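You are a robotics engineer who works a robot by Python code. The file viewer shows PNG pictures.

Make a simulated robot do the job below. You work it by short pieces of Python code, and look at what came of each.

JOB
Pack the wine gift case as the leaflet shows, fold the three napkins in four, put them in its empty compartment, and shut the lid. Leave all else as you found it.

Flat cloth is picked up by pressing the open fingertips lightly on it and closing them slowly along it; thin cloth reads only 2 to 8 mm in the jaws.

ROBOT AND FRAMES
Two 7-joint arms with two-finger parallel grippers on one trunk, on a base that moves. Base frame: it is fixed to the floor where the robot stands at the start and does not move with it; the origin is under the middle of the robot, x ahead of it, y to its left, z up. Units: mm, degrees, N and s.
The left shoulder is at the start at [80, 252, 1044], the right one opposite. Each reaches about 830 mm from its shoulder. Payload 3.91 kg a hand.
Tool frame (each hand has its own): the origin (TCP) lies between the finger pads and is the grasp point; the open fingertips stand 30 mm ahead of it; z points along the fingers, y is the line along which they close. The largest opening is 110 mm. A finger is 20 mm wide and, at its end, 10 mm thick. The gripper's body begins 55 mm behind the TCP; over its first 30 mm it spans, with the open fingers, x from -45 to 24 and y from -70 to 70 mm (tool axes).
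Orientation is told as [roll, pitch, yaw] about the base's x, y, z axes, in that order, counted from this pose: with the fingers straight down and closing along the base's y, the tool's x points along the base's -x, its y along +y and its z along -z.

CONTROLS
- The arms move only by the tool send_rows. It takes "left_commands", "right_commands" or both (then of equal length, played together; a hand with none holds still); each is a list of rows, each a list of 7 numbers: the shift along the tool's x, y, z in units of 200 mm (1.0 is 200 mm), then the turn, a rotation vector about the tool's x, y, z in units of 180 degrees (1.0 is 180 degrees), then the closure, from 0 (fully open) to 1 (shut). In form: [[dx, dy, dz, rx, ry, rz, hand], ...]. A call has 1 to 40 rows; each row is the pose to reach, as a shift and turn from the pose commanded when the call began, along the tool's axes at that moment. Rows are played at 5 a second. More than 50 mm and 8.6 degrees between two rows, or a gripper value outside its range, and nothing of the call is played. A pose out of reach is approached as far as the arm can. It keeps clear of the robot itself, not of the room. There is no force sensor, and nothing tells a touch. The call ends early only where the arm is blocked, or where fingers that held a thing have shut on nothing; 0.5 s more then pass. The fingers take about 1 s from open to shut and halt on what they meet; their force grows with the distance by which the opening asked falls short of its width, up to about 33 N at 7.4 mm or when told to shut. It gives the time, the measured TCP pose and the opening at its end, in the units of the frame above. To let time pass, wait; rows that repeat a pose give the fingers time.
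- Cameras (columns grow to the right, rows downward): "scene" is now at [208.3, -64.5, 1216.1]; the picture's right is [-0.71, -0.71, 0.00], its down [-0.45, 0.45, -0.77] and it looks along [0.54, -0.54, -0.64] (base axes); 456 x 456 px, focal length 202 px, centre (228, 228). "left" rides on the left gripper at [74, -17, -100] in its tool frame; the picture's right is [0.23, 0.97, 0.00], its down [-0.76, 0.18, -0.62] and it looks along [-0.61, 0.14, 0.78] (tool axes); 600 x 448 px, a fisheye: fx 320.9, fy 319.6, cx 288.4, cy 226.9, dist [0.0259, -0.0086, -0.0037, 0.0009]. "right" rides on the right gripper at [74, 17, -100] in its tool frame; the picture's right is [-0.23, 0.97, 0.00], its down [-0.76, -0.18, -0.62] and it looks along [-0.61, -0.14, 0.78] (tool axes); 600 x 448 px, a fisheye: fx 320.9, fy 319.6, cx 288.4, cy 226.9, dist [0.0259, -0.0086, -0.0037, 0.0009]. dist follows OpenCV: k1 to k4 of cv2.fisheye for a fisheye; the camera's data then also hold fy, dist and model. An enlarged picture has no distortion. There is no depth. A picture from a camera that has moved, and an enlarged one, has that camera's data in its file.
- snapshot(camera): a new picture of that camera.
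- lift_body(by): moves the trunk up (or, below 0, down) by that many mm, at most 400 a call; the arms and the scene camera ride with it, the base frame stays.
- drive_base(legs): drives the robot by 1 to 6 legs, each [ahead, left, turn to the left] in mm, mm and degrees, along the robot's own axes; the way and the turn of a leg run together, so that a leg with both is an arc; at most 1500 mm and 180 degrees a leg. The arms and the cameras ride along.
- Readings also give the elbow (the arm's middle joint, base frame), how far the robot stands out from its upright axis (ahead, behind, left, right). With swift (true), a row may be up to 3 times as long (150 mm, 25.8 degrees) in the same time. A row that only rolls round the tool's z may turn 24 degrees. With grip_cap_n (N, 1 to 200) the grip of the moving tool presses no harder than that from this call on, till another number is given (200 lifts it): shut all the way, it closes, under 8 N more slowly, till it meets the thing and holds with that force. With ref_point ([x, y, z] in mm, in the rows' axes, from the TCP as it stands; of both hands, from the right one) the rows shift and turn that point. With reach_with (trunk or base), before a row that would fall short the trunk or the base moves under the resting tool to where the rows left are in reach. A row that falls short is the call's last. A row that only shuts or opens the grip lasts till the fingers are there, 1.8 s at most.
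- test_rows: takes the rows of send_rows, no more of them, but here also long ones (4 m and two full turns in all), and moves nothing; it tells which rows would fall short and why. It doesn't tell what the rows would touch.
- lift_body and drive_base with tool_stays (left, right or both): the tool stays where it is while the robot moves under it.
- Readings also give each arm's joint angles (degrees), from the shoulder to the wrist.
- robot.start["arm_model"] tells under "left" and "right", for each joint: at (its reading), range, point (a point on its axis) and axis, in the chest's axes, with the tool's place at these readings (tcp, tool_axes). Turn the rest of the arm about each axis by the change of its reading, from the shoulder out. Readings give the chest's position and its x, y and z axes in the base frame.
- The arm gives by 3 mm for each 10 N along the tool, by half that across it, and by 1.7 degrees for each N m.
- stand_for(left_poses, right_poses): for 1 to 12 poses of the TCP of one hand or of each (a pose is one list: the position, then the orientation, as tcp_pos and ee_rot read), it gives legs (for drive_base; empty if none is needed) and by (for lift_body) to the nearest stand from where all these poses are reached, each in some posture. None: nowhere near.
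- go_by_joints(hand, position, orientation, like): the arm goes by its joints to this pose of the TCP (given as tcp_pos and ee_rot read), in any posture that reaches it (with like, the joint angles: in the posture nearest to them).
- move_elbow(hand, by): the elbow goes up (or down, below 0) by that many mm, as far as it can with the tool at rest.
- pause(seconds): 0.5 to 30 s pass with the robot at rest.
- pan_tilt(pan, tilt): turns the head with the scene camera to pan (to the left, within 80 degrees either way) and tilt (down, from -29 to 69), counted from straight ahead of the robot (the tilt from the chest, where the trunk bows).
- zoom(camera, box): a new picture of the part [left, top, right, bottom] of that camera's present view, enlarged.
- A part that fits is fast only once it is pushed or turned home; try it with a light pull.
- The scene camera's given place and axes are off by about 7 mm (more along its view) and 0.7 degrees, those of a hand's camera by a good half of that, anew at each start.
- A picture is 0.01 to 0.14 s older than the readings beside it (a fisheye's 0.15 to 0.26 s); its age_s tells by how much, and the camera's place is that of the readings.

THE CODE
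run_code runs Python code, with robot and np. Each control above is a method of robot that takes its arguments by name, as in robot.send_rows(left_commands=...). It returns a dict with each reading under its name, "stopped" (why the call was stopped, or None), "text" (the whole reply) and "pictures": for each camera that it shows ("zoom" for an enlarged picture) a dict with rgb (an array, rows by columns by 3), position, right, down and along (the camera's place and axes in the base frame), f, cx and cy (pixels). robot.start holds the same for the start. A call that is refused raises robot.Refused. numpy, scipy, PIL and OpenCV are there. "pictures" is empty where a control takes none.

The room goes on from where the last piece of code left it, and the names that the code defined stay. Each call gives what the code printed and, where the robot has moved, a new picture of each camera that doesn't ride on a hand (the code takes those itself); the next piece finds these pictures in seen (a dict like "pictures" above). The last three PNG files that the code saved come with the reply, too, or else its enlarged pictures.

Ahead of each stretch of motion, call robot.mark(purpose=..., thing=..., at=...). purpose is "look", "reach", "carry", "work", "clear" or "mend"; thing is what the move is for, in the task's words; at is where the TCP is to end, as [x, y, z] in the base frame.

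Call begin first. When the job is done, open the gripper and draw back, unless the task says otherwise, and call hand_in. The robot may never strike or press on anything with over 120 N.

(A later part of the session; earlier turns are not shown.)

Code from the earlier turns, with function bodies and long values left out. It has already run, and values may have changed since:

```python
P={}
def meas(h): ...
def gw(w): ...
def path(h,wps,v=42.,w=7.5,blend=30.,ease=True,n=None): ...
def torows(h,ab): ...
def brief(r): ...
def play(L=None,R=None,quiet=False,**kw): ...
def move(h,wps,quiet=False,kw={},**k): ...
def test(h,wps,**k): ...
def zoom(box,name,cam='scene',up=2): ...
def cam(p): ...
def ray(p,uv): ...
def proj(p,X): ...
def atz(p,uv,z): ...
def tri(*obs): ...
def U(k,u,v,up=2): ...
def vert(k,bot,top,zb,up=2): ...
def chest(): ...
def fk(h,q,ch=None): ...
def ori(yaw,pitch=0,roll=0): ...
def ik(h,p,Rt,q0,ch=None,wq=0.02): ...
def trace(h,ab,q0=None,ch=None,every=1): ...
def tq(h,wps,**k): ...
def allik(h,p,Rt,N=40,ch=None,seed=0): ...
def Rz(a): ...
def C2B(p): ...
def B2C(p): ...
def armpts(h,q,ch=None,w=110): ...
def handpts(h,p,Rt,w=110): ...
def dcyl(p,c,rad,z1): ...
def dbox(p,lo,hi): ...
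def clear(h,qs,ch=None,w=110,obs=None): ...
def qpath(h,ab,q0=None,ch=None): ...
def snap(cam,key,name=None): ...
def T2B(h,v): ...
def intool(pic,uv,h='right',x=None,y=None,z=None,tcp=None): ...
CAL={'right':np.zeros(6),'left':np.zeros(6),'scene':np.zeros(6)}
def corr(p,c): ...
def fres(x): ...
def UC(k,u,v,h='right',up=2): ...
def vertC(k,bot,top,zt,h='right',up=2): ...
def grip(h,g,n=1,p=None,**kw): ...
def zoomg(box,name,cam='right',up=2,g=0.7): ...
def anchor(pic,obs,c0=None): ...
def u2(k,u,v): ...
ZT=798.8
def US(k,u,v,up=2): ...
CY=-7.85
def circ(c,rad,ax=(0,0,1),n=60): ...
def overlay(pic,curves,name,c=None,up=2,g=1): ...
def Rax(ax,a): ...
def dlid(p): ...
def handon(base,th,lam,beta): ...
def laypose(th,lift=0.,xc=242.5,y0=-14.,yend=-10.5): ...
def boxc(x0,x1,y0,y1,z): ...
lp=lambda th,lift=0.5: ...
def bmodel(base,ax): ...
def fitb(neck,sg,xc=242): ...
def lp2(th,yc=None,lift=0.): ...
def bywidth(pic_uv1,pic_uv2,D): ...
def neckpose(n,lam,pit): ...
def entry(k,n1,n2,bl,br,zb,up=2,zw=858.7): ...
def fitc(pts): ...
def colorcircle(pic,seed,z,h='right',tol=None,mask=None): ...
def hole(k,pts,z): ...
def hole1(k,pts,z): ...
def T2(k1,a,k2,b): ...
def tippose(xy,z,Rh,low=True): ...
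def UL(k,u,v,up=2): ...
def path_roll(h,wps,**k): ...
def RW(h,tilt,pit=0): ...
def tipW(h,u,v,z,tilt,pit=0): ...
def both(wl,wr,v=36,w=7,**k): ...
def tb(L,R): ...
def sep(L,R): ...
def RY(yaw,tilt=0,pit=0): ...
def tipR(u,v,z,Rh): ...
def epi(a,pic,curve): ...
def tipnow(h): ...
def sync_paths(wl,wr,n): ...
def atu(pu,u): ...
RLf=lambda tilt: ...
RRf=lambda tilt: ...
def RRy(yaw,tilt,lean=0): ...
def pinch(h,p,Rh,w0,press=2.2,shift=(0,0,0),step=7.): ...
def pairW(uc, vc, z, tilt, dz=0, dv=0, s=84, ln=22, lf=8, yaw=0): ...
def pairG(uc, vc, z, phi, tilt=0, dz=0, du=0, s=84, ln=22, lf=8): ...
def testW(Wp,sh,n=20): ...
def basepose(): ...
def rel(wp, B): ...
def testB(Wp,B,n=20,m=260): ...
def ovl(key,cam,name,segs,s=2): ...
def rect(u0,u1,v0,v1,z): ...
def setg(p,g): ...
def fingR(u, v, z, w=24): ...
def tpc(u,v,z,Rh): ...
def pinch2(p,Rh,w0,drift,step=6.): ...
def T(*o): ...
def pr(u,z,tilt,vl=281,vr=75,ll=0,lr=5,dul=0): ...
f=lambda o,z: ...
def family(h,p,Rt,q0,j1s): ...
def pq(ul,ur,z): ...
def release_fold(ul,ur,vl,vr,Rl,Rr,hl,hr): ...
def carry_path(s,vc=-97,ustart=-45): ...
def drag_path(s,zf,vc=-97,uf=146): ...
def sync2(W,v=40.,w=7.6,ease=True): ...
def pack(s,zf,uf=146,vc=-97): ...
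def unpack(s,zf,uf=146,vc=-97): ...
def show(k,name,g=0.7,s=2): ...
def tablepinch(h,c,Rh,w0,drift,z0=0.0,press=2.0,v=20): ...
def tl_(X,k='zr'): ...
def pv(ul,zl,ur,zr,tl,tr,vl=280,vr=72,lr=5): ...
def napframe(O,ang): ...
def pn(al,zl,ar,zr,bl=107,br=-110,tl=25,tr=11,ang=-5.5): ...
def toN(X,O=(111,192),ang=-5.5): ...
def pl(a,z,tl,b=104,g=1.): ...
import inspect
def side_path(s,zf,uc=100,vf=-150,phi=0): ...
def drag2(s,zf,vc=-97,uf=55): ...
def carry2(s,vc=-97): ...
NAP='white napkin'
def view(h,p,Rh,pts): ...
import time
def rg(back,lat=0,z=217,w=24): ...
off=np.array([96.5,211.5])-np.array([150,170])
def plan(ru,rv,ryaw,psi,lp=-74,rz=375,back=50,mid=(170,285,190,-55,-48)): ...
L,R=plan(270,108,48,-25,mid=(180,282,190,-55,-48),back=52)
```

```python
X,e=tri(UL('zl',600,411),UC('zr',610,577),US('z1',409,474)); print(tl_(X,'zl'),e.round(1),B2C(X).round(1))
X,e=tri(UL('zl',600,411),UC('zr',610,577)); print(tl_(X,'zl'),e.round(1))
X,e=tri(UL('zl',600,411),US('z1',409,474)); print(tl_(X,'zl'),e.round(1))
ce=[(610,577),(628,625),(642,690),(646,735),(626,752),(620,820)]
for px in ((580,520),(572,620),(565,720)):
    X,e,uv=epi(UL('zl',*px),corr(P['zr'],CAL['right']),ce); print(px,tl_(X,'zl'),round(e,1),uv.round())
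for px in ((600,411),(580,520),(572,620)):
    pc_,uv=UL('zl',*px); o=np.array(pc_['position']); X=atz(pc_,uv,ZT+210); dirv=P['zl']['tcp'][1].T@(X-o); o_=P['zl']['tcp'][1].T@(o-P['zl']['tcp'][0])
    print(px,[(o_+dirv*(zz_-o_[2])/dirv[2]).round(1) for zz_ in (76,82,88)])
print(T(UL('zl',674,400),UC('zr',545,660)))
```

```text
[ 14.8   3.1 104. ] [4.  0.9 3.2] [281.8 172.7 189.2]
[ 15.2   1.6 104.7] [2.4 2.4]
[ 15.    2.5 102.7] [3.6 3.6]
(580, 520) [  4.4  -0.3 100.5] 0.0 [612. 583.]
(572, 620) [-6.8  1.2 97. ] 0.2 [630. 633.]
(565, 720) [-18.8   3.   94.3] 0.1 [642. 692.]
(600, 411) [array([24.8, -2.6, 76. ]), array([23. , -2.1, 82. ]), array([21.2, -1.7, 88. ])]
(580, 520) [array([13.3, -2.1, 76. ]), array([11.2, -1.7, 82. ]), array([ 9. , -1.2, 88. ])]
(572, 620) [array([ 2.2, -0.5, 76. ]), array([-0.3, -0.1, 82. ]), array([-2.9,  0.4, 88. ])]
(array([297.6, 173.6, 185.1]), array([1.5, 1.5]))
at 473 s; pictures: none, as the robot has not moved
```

```python
pc0,Rc0=P['zl']['tcp']; tipt=pc0+Rc0@np.array([-1.0,3.0,111.5]); Rg=ori(CY+-25,-81)
pg=tipt-Rg[:,2]*30; g=gw(26)
L=path('left',[(pg-Rg[:,2]*28,Rg,g),(pg,Rg,g)],v=24,blend=12)
t=robot.test_rows(left_commands=torows('left',L))['text']; print(len(L),t,np.round(qpath('left',L)[-1]))
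robot.mark(purpose='reach',thing=NAP,at=list(pg))
if 'every row' in t: r=play(L=L)
P['zr']=zoomg([270,65,370,165],'zr.png',cam='right',g=0.8); P['zl']=zoomg([215,90,365,230],'zl.png',cam='left',g=0.7)
```

```text
5 every row is in reach [106.  36. -93. 123.  -5. -71.  90.]
t=474.7 stopped=None
 left: [ 810.1 -178.4 1005.9] [ -0.6 -80.8 -32.1] w=27.7 q=[106.7  35.7 -93.6 122.8  -4.9 -71.1  90.7] elb=[ 699.1  227.  1062.1]
 right: [ 801.7 -252.6 1204. ] [ 0.  -8.  40.3] w=2.0 q=[ 156.3   -0.6 -114.2   47.2  -44.8   92.5  167. ] elb=[ 506.1 -387.1 1317. ]
at 475 s; pictures: scene, zr.png, zl.png
```

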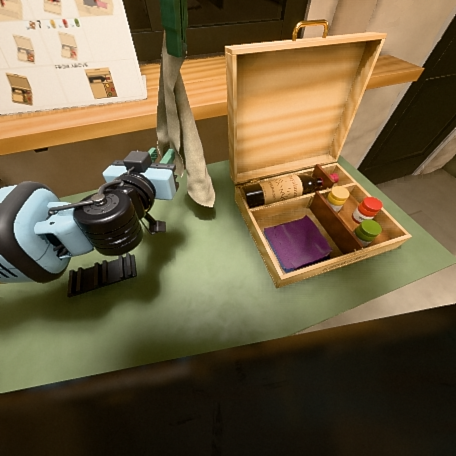

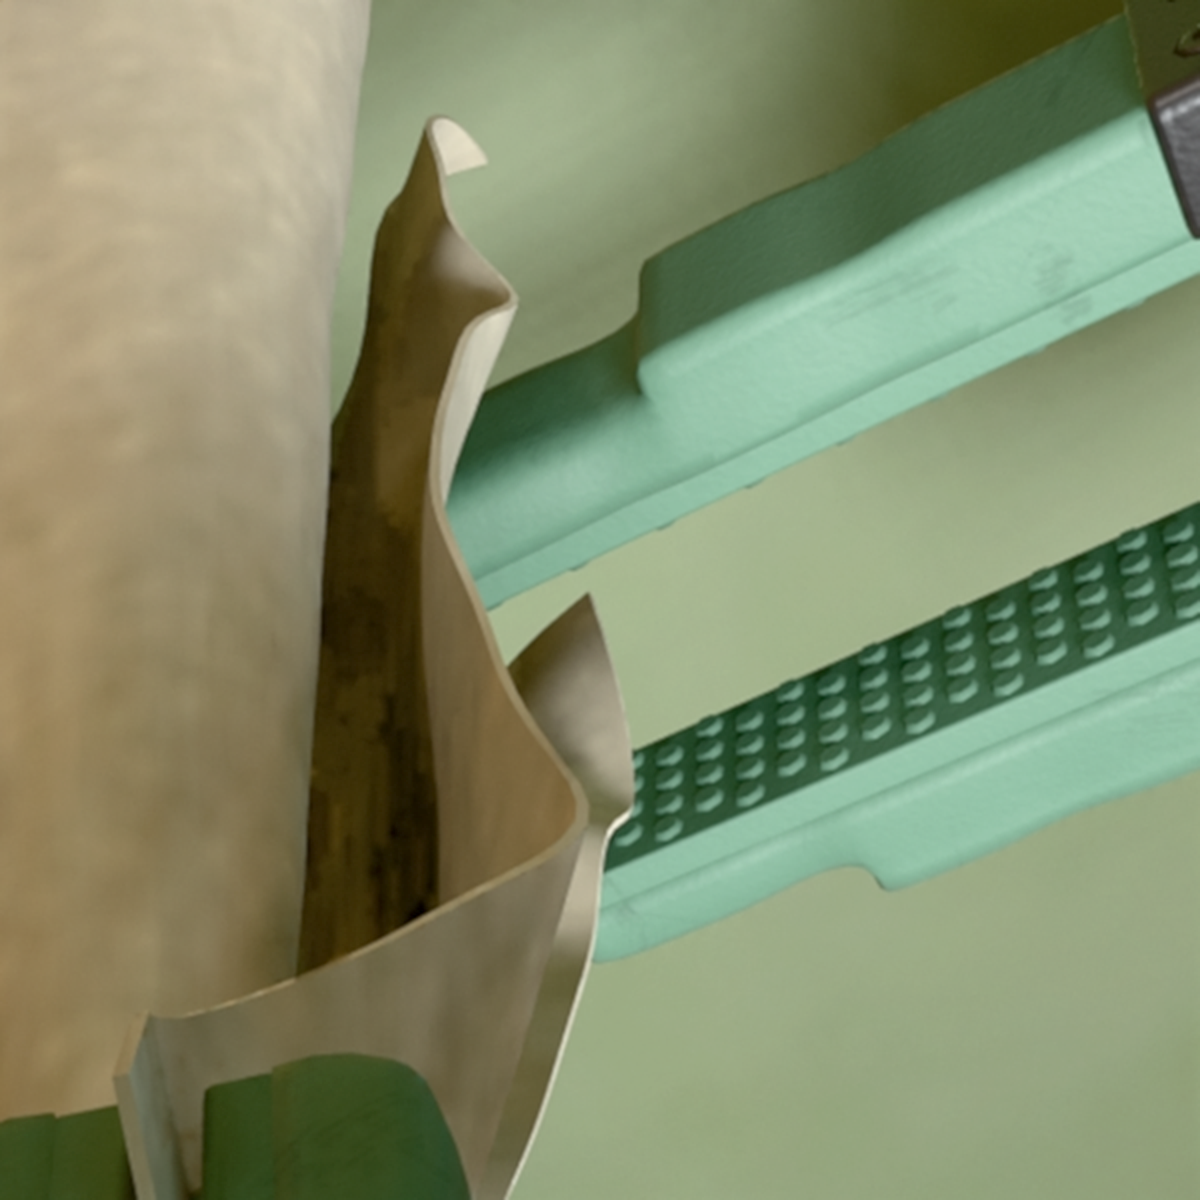

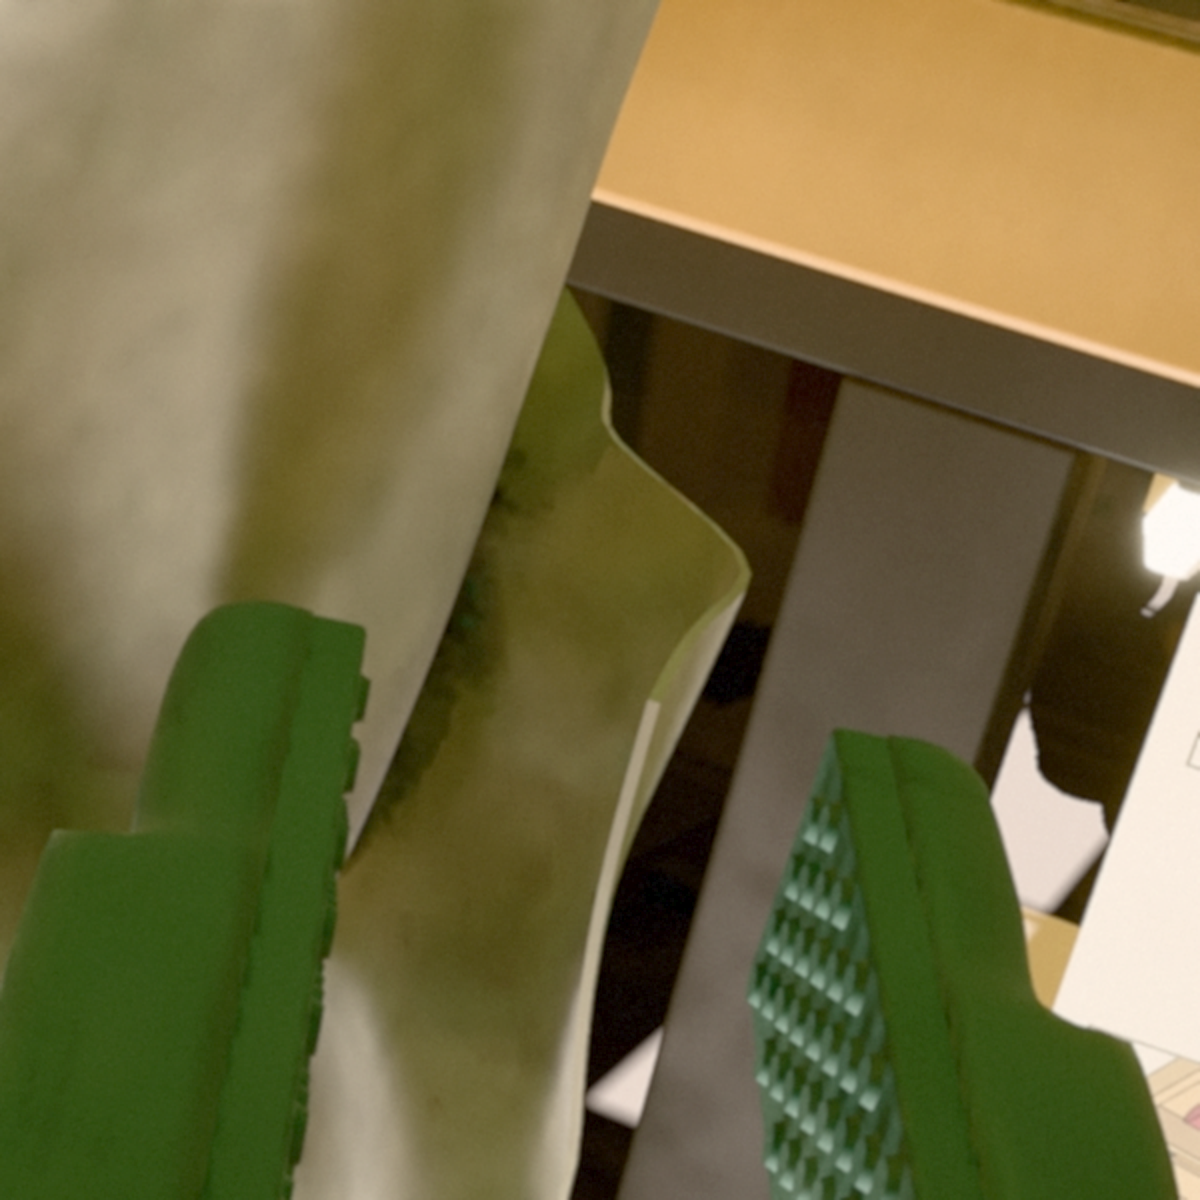

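```python
X,e=tri(UL('zl',652,702),UC('zr',590,594)); print(tl_(X,'zl'),e.round(1))
L=[(pg+Rg[:,1]*dy,Rg,gw(w_)) for dy,w_ in ((1.2,18),(2.4,10),(1.2,0),(0,0))]
robot.mark(purpose='work',thing=NAP,at=list(pg))
r=play(L=L)
P['zl']=zoomg([215,90,365,230],'zl.png',cam='left',g=0.7); P['zr']=zoomg([270,65,370,165],'zr.png',cam='right',g=0.8); print(tipnow('left'),tipnow('right'))
```

```text
[11.2  4.3 27.7] [0.7 0.7]
t=476.4 stopped=None
 left: [ 810.1 -177.8 1005.5] [ -0.3 -81.2 -32.4] w=1.8 q=[106.4  35.8 -93.6 122.8  -5.6 -71.1  90.8] elb=[ 697.9  227.9 1060. ]
 right: [ 801.7 -252.9 1203.7] [ 0.  -8.  40.3] w=2.0 q=[ 156.3   -0.6 -114.2   47.3  -44.8   92.5  167.1] elb=[ 506.1 -387.1 1317. ]
[292.3 167.9 202.3] [270. 108. 375.]
at 477 s; pictures: scene, zl.png, zr.png
```

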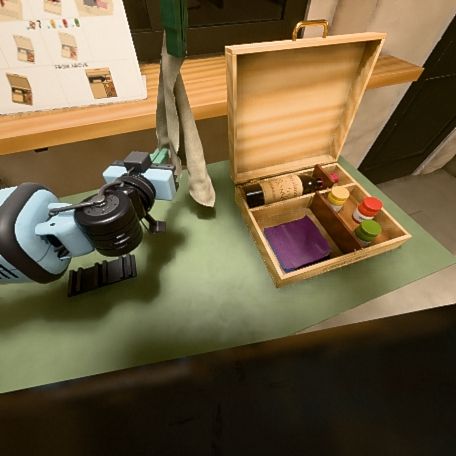

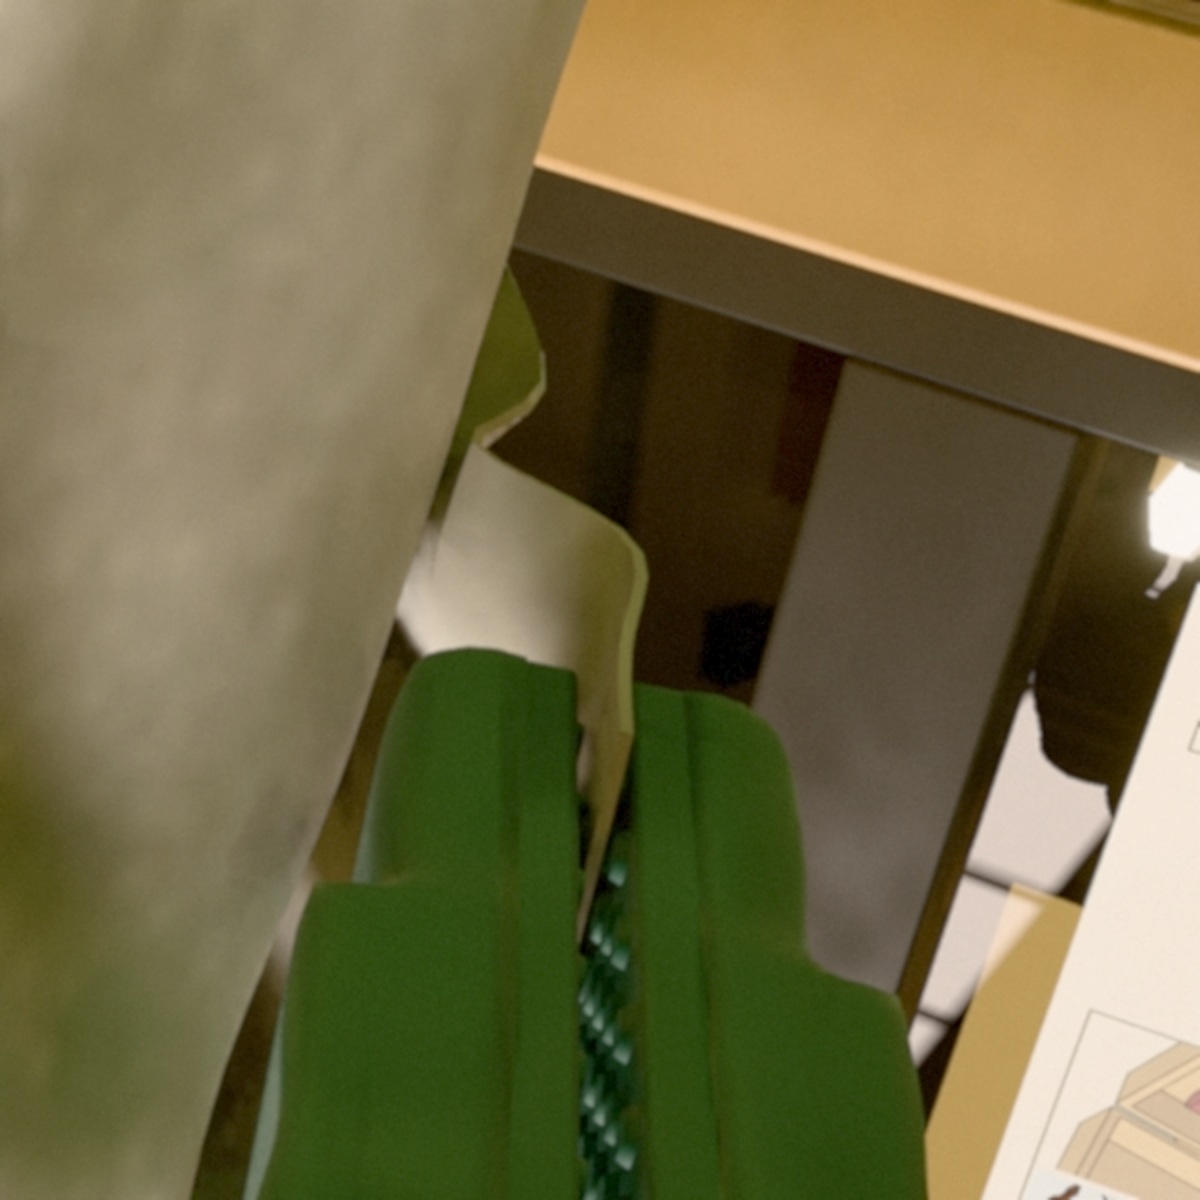

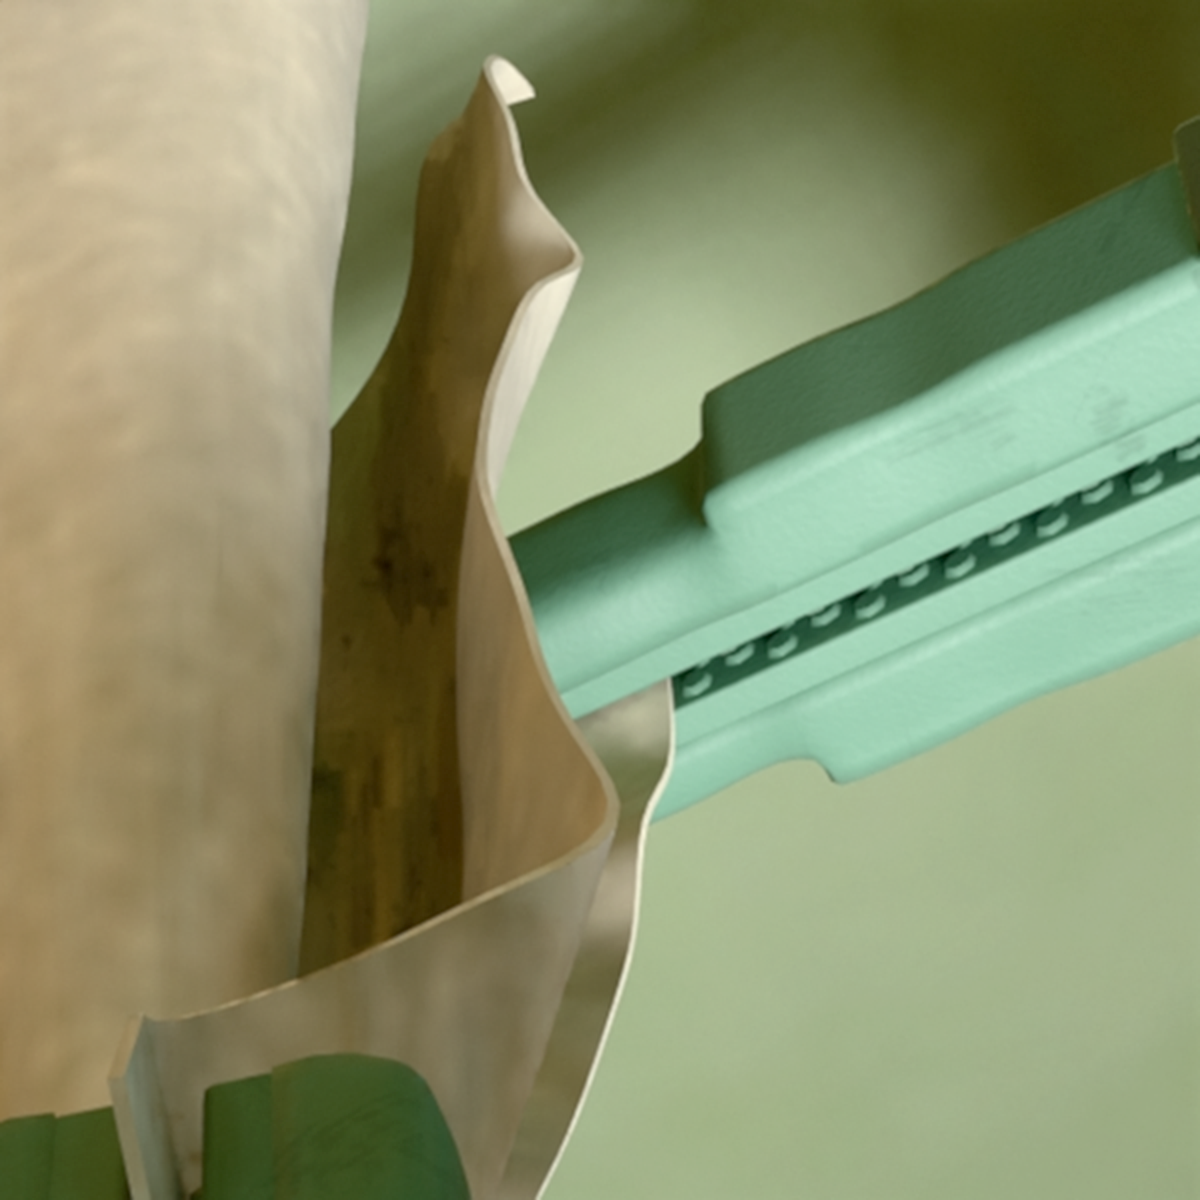

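```python
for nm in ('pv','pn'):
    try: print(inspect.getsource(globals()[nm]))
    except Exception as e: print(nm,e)
import linecache
def findsrc(sub):
    out=[]
    for k_ in list(linecache.cache):
        if k_.startswith('code'):
            s_=''.join(linecache.cache[k_][2])
            if sub in s_: out.append((k_,s_))
    return out
res=findsrc('pv(')+findsrc('pn(')
seen_=set()
for k_,s_ in res[-14:]:
    if k_ in seen_: continue
    seen_.add(k_); print('#####',k_); print(s_[:1300])
```

```text
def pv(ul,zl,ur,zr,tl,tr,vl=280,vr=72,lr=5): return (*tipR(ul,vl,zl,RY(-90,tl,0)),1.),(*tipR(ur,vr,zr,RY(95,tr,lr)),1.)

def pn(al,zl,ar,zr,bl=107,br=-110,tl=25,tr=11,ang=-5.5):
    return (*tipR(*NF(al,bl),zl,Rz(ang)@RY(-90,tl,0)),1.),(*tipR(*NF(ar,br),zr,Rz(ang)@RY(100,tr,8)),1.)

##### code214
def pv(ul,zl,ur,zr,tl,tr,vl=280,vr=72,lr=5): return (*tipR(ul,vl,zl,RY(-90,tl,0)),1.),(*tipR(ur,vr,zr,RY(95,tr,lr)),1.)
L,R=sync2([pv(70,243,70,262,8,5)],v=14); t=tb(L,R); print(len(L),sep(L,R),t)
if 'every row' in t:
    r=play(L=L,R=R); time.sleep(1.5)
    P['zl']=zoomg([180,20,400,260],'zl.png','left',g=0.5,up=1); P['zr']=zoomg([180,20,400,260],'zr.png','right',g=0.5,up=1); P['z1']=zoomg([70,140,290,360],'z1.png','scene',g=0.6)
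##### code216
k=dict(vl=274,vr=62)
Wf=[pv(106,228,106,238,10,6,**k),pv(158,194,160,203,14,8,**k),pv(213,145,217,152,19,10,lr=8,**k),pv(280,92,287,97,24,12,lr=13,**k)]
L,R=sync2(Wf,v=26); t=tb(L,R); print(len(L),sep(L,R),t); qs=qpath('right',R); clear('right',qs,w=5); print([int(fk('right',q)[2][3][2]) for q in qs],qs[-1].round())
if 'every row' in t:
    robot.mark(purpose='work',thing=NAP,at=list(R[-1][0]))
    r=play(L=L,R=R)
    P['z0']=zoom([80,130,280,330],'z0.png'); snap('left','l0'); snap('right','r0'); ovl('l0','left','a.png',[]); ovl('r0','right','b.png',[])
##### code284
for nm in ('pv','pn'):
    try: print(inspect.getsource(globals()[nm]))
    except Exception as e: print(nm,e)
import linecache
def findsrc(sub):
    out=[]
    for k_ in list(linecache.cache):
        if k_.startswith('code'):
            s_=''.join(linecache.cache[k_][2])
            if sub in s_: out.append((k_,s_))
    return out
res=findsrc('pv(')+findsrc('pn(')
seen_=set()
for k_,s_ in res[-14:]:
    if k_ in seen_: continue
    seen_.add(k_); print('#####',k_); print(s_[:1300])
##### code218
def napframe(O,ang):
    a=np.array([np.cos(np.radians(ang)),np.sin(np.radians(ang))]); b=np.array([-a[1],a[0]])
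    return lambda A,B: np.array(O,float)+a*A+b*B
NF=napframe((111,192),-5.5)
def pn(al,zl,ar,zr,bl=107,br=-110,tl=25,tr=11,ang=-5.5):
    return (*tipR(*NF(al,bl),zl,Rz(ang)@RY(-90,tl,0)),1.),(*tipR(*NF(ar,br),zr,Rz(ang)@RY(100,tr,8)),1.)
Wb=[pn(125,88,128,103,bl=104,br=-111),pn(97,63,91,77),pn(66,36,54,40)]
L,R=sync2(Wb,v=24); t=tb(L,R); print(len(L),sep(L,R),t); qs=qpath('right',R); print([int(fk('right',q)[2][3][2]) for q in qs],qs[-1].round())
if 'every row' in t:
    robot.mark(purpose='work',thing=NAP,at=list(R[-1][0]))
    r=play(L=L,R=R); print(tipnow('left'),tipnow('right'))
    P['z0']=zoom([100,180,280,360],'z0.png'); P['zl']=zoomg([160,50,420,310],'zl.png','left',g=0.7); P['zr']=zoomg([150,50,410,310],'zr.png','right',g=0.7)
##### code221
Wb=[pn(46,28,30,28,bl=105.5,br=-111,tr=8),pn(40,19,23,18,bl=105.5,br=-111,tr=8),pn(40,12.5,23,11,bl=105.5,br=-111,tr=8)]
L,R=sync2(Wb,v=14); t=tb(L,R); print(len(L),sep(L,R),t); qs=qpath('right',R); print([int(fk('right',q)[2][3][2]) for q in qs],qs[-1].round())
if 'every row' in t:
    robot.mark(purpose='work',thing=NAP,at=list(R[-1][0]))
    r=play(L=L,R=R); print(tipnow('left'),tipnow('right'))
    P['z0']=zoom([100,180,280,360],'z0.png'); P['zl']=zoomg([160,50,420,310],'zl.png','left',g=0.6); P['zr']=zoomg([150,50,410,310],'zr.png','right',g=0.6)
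at 477 s; pictures: none, as the robot has not moved
```

```python
W=[((*tipR(262,212,222,ori(CY-36,-62)),1.),(*tipR(244,100,352,ori(CY+62,-6)),1.)),
   ((*tipR(190,248,245,ori(CY-60,-33)),1.),(*tipR(178,82,312,ori(CY+80,0)),1.)),
   ((*tipR(118,266,258,RY(-82,3,-10)),1.),(*tipR(114,68,276,RY(92,2,3)),1.)),
   pv(74,262,74,262,8,5,vl=271,vr=64)]
L,R=sync2(W,v=34,w=8); t=tb(L,R); print(len(L),sep(L,R),t); ql=qpath('left',L); qr=qpath('right',R)
print(np.round(ql)[:,3],np.round(ql)[:,4],np.round(qr)[:,6],[int(fk('right',q)[2][3][2]) for q in qr],[int(fk('left',q)[2][3][2]) for q in ql])
if 'every row' in t:
    robot.mark(purpose='work',thing=NAP,at=list(R[-1][0])); r=play(L=L,R=R); time.sleep(1.5)
    P['zl']=zoomg([180,20,400,260],'zl.png','left',g=0.8); P['zr']=zoomg([180,20,400,260],'zr.png','right',g=0.8); P['z1']=zoomg([50,130,290,370],'z1.png','scene',g=0.9)
```

```text
15 [180. 176. 173. 172. 172. 173. 175. 179. 182. 187. 192. 197. 203. 206. 207.] every row is in reach
[125. 128. 129. 129. 128. 127. 125. 123. 122. 121. 121. 121. 123. 126. 127.] [  1.  14.  29.  43.  57.  71.  83.  92.  98. 103. 106. 110. 111. 112. 112.] [166. 162. 159. 157. 156. 154. 153. 152. 152. 151. 151. 152. 154. 156. 157.] [1317, 1318, 1319, 1320, 1322, 1324, 1326, 1327, 1328, 1330, 1331, 1333, 1337, 1342, 1344] [1074, 1101, 1125, 1145, 1161, 1172, 1181, 1188, 1197, 1206, 1216, 1227, 1241, 1254, 1261]
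t=480.4 stopped=None
 left: [ 628.5  -61.4 1090. ] [  7.8   0.  -97.9] w=1.8 q=[151.4  37.  -93.  127.3 113.7 -88.9   7.6] elb=[ 659.   245.9 1273.9]
 right: [ 602.2 -264.6 1091. ] [-4.9  5.5 86.7] w=2.0 q=[ 159.6   24.1 -105.   115.2  -60.8   82.1  160.2] elb=[ 441.  -514.  1323.1]
at 483 s; pictures: scene, zl.png, zr.png, z1.png
```

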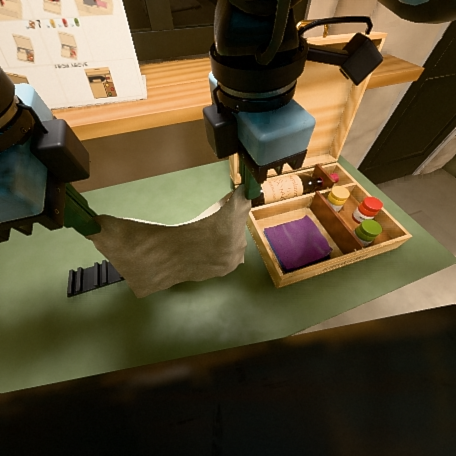

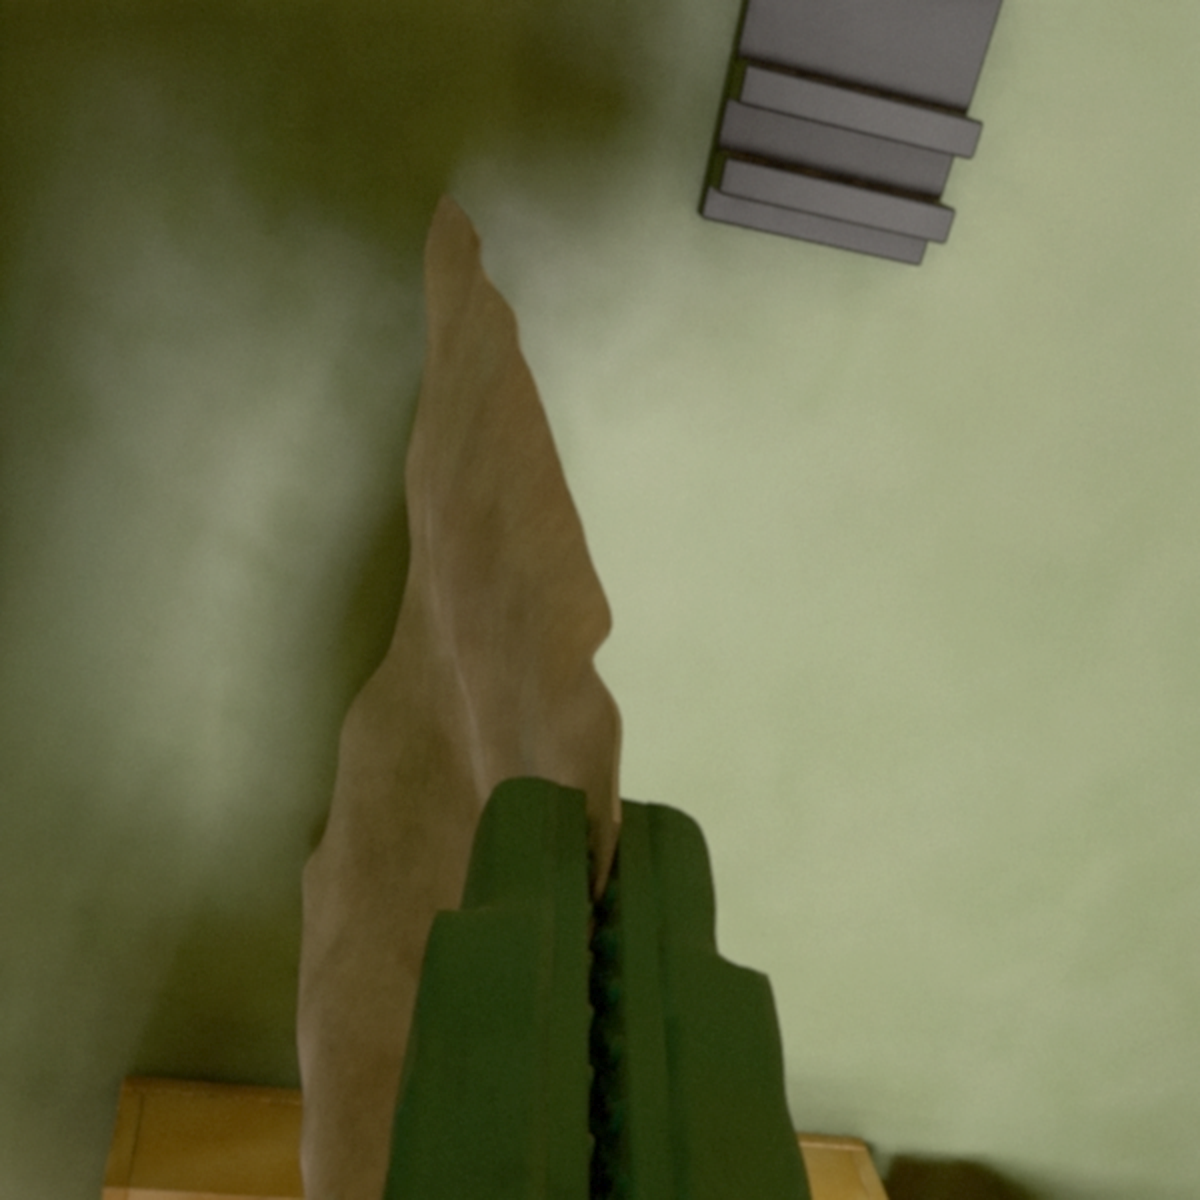

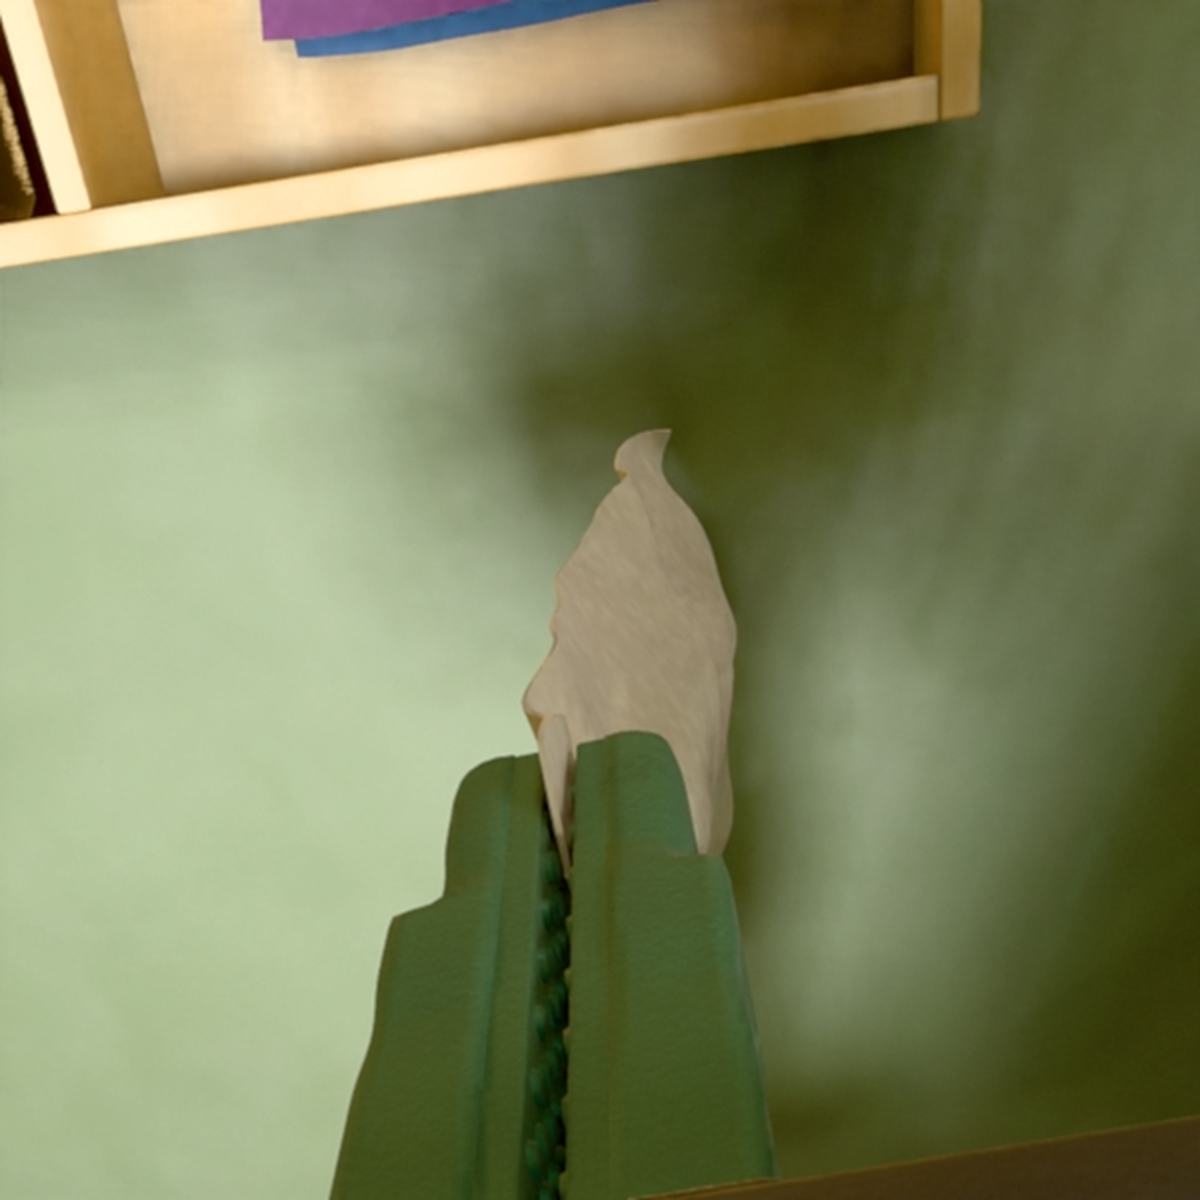

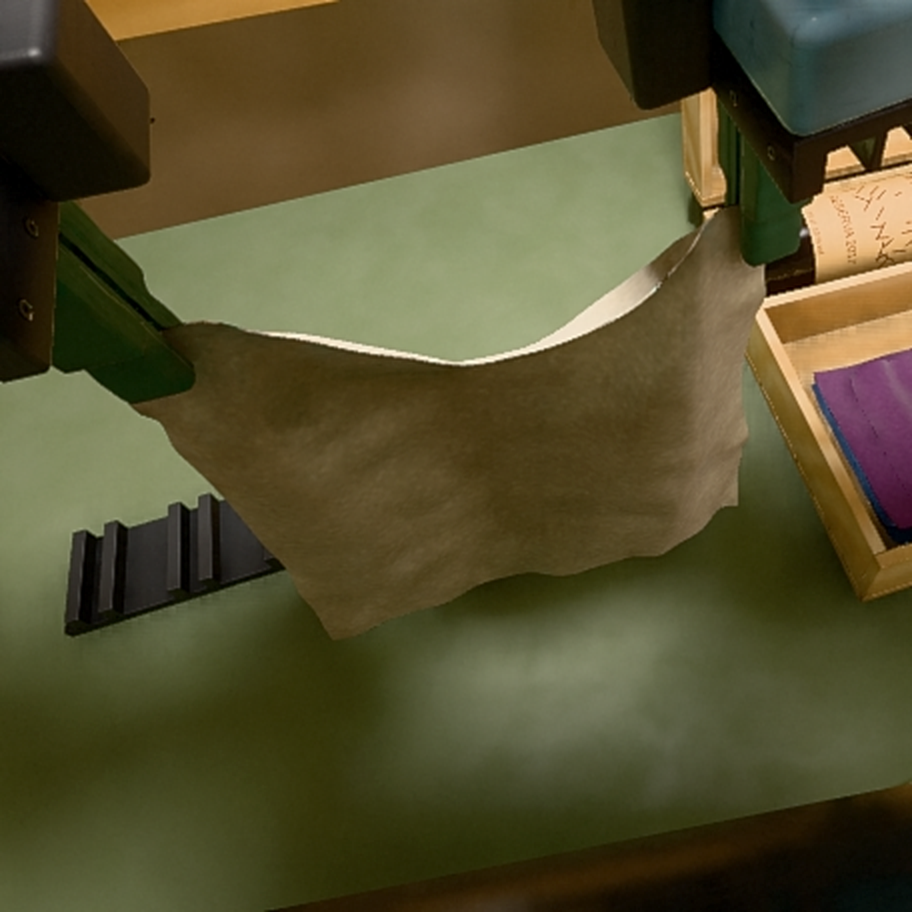

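```python
print(T(US('z1',336,639),UL('zl',447,195)),T(US('z1',737,504),UC('zr',671,429)))
for px in ((175,327),(300,337),(460,364),(560,343),(655,290),(700,230),(735,208)): print(px,f(US('z1',*px),266))
```

```text
(array([ 68.8, 301.8,  22. ]), array([1.6, 1.6])) (array([73.8, 58.4, 34. ]), array([2.5, 2.5]))
(175, 327) [ 92.7 265.9 266. ]
(300, 337) [ 75.2 226.4 266. ]
(460, 364) [ 47.5 177.9 266. ]
(560, 343) [ 45.6 145.2 266. ]
(655, 290) [ 57.9 108.6 266. ]
(700, 230) [ 80.6  84.1 266. ]
(735, 208) [ 87.5  67.6 266. ]
at 483 s; pictures: none, as the robot has not moved
```

```python
kk=dict(vl=274,vr=59)
Wf=[pv(80,256,80,248,8,5,**kk),pv(108,236,108,227,10,6,**kk),pv(160,202,160,193,14,8,**kk),pv(217,151,217,142,19,10,lr=8,**kk),pv(286,96,286,88,22,12,lr=13,**kk)]
L,R=sync2(Wf,v=26); t=tb(L,R); print(len(L),sep(L,R),t); qs=qpath('right',R); clear('right',qs,w=5); print([int(fk('right',q)[2][3][2]) for q in qs],np.round(qs)[:,6])
if 'every row' in t:
    robot.mark(purpose='work',thing=NAP,at=list(R[-1][0]))
    r=play(L=L,R=R)
    P['z0']=zoom([80,130,280,330],'z0.png'); snap('left','l0'); snap('right','r0'); ovl('l0','left','a.png',[]); ovl('r0','right','b.png',[])
```

```text
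13 [214. 216. 215. 215. 215. 215. 215. 215. 215. 215. 215. 215. 215.] every row is in reach
{'lid': (46, 'cam', 12), 'case': (59, 'finger', 12), 'table': (83, 'finger', 12)}
[1317, 1308, 1300, 1291, 1282, 1273, 1264, 1253, 1242, 1230, 1217, 1208, 1202] [160. 159. 158. 156. 155. 154. 153. 152. 151. 150. 148. 147. 146.]
t=485.8 stopped=None
 left: [832. -86. 922.] [ 21.8  -0.1 -98.2] w=1.8 q=[ 131.2   33.7 -110.6  104.3   75.1  -70.4   -7.3] elb=[ 702.1  217.1 1176. ]
 right: [ 808.1 -293.7  915.1] [-12.   13.8  84.4] w=2.0 q=[ 134.4    4.6 -119.9   75.5  -84.4   71.9  146.1] elb=[ 550.1 -433.1 1199.1]
at 486 s; pictures: scene, z0.png, a.png, b.png
```

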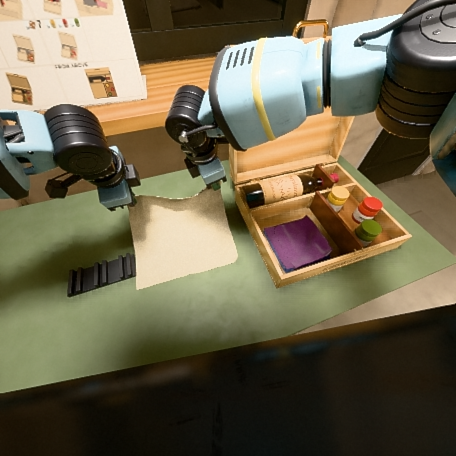

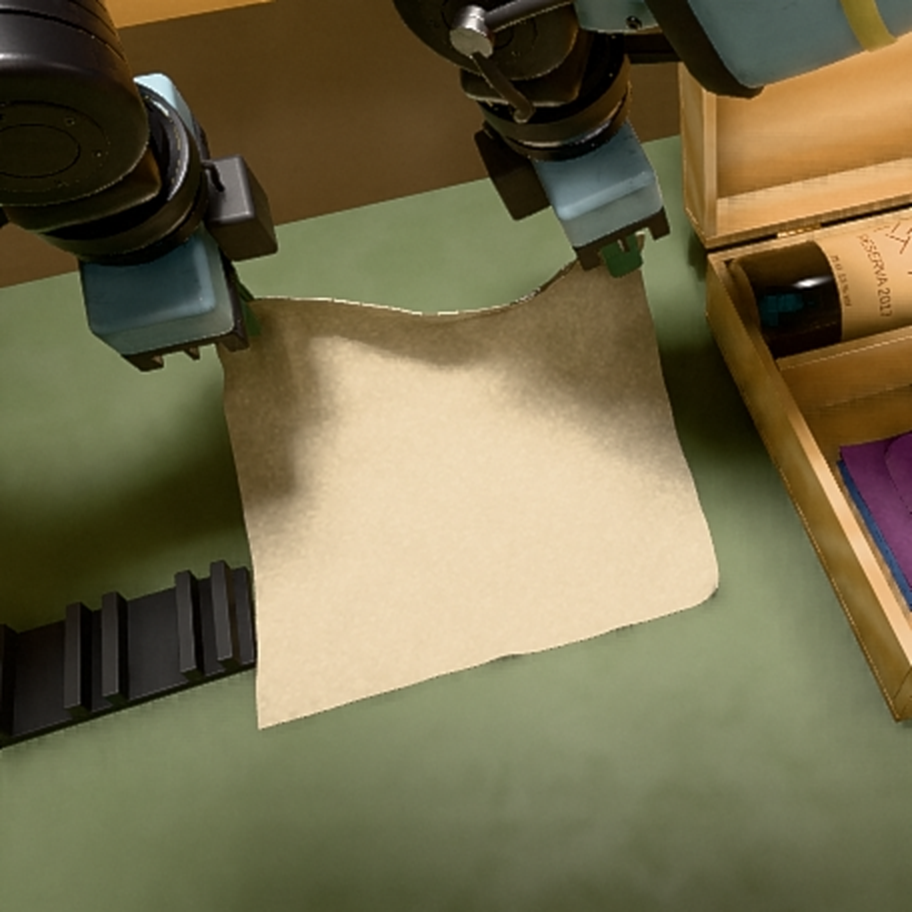

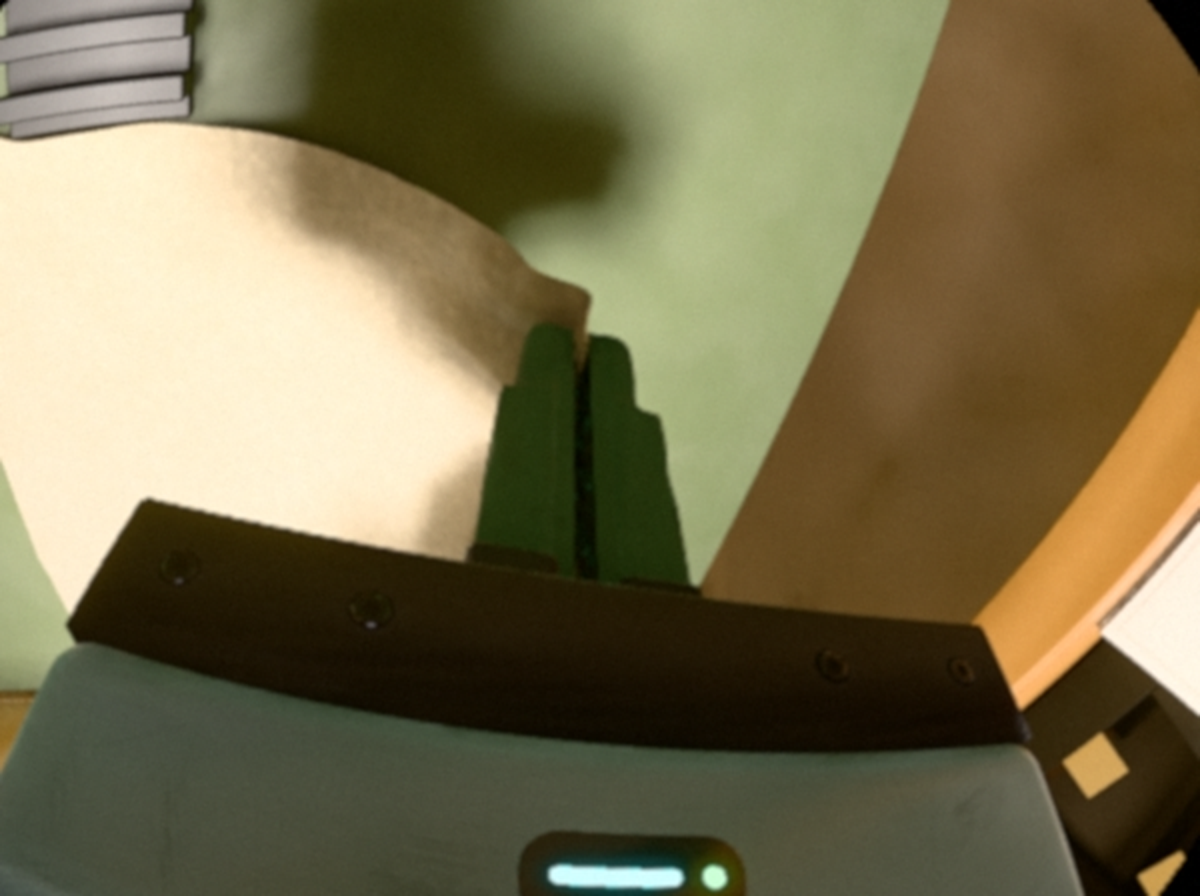

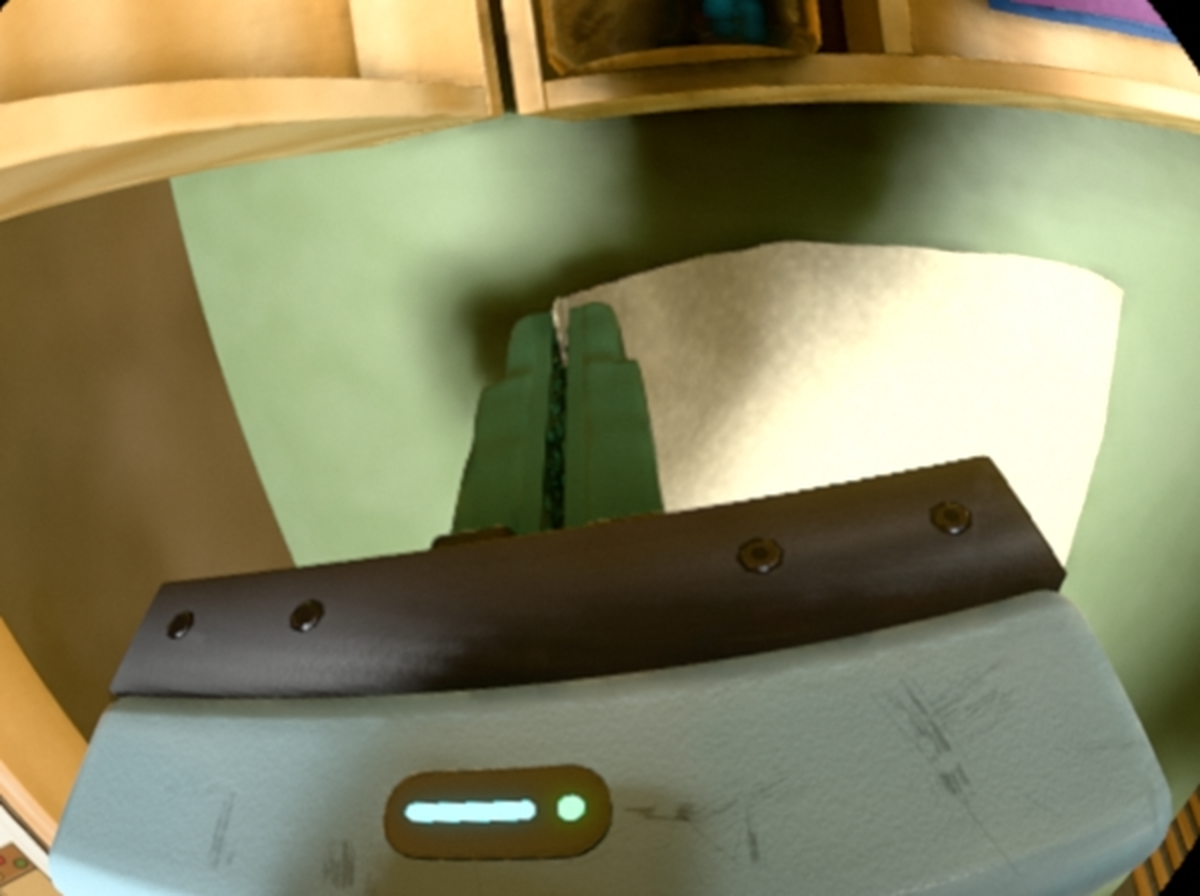

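```python
P['z1']=zoom([218,245,248,275],'z1.png'); P['zr']=zoomg([500,105,580,185],'zr.png','right',g=1.2)
for px in ((259,728),(400,683),(520,654),(620,627),(700,603),(719,585),(705,520),(256,600)): print(px,f(US('z0',*px),1))
print(f(UC('r0',1123,291),1),f(UC('r0',1080,266),1),f(UC('r0',1105,440),1),f(UC('r0',950,251),1))
```

```text
(259, 728) [ 99.9 310.    1. ]
(400, 683) [101.1 238.2   1. ]
(520, 654) [ 97.1 174.9   1. ]
(620, 627) [ 95.2 119.7   1. ]
(700, 603) [95.  73.7  1. ]
(719, 585) [102.   59.9   1. ]
(705, 520) [144.3  53.4   1. ]
(256, 600) [174.1 306.7   1. ]
[96.5 64.4  1. ] [117.4  56.1   1. ] [ 93.8 126.    1. ] [171.1  52.8   1. ]
at 486 s; pictures: z1.png, zr.png
```

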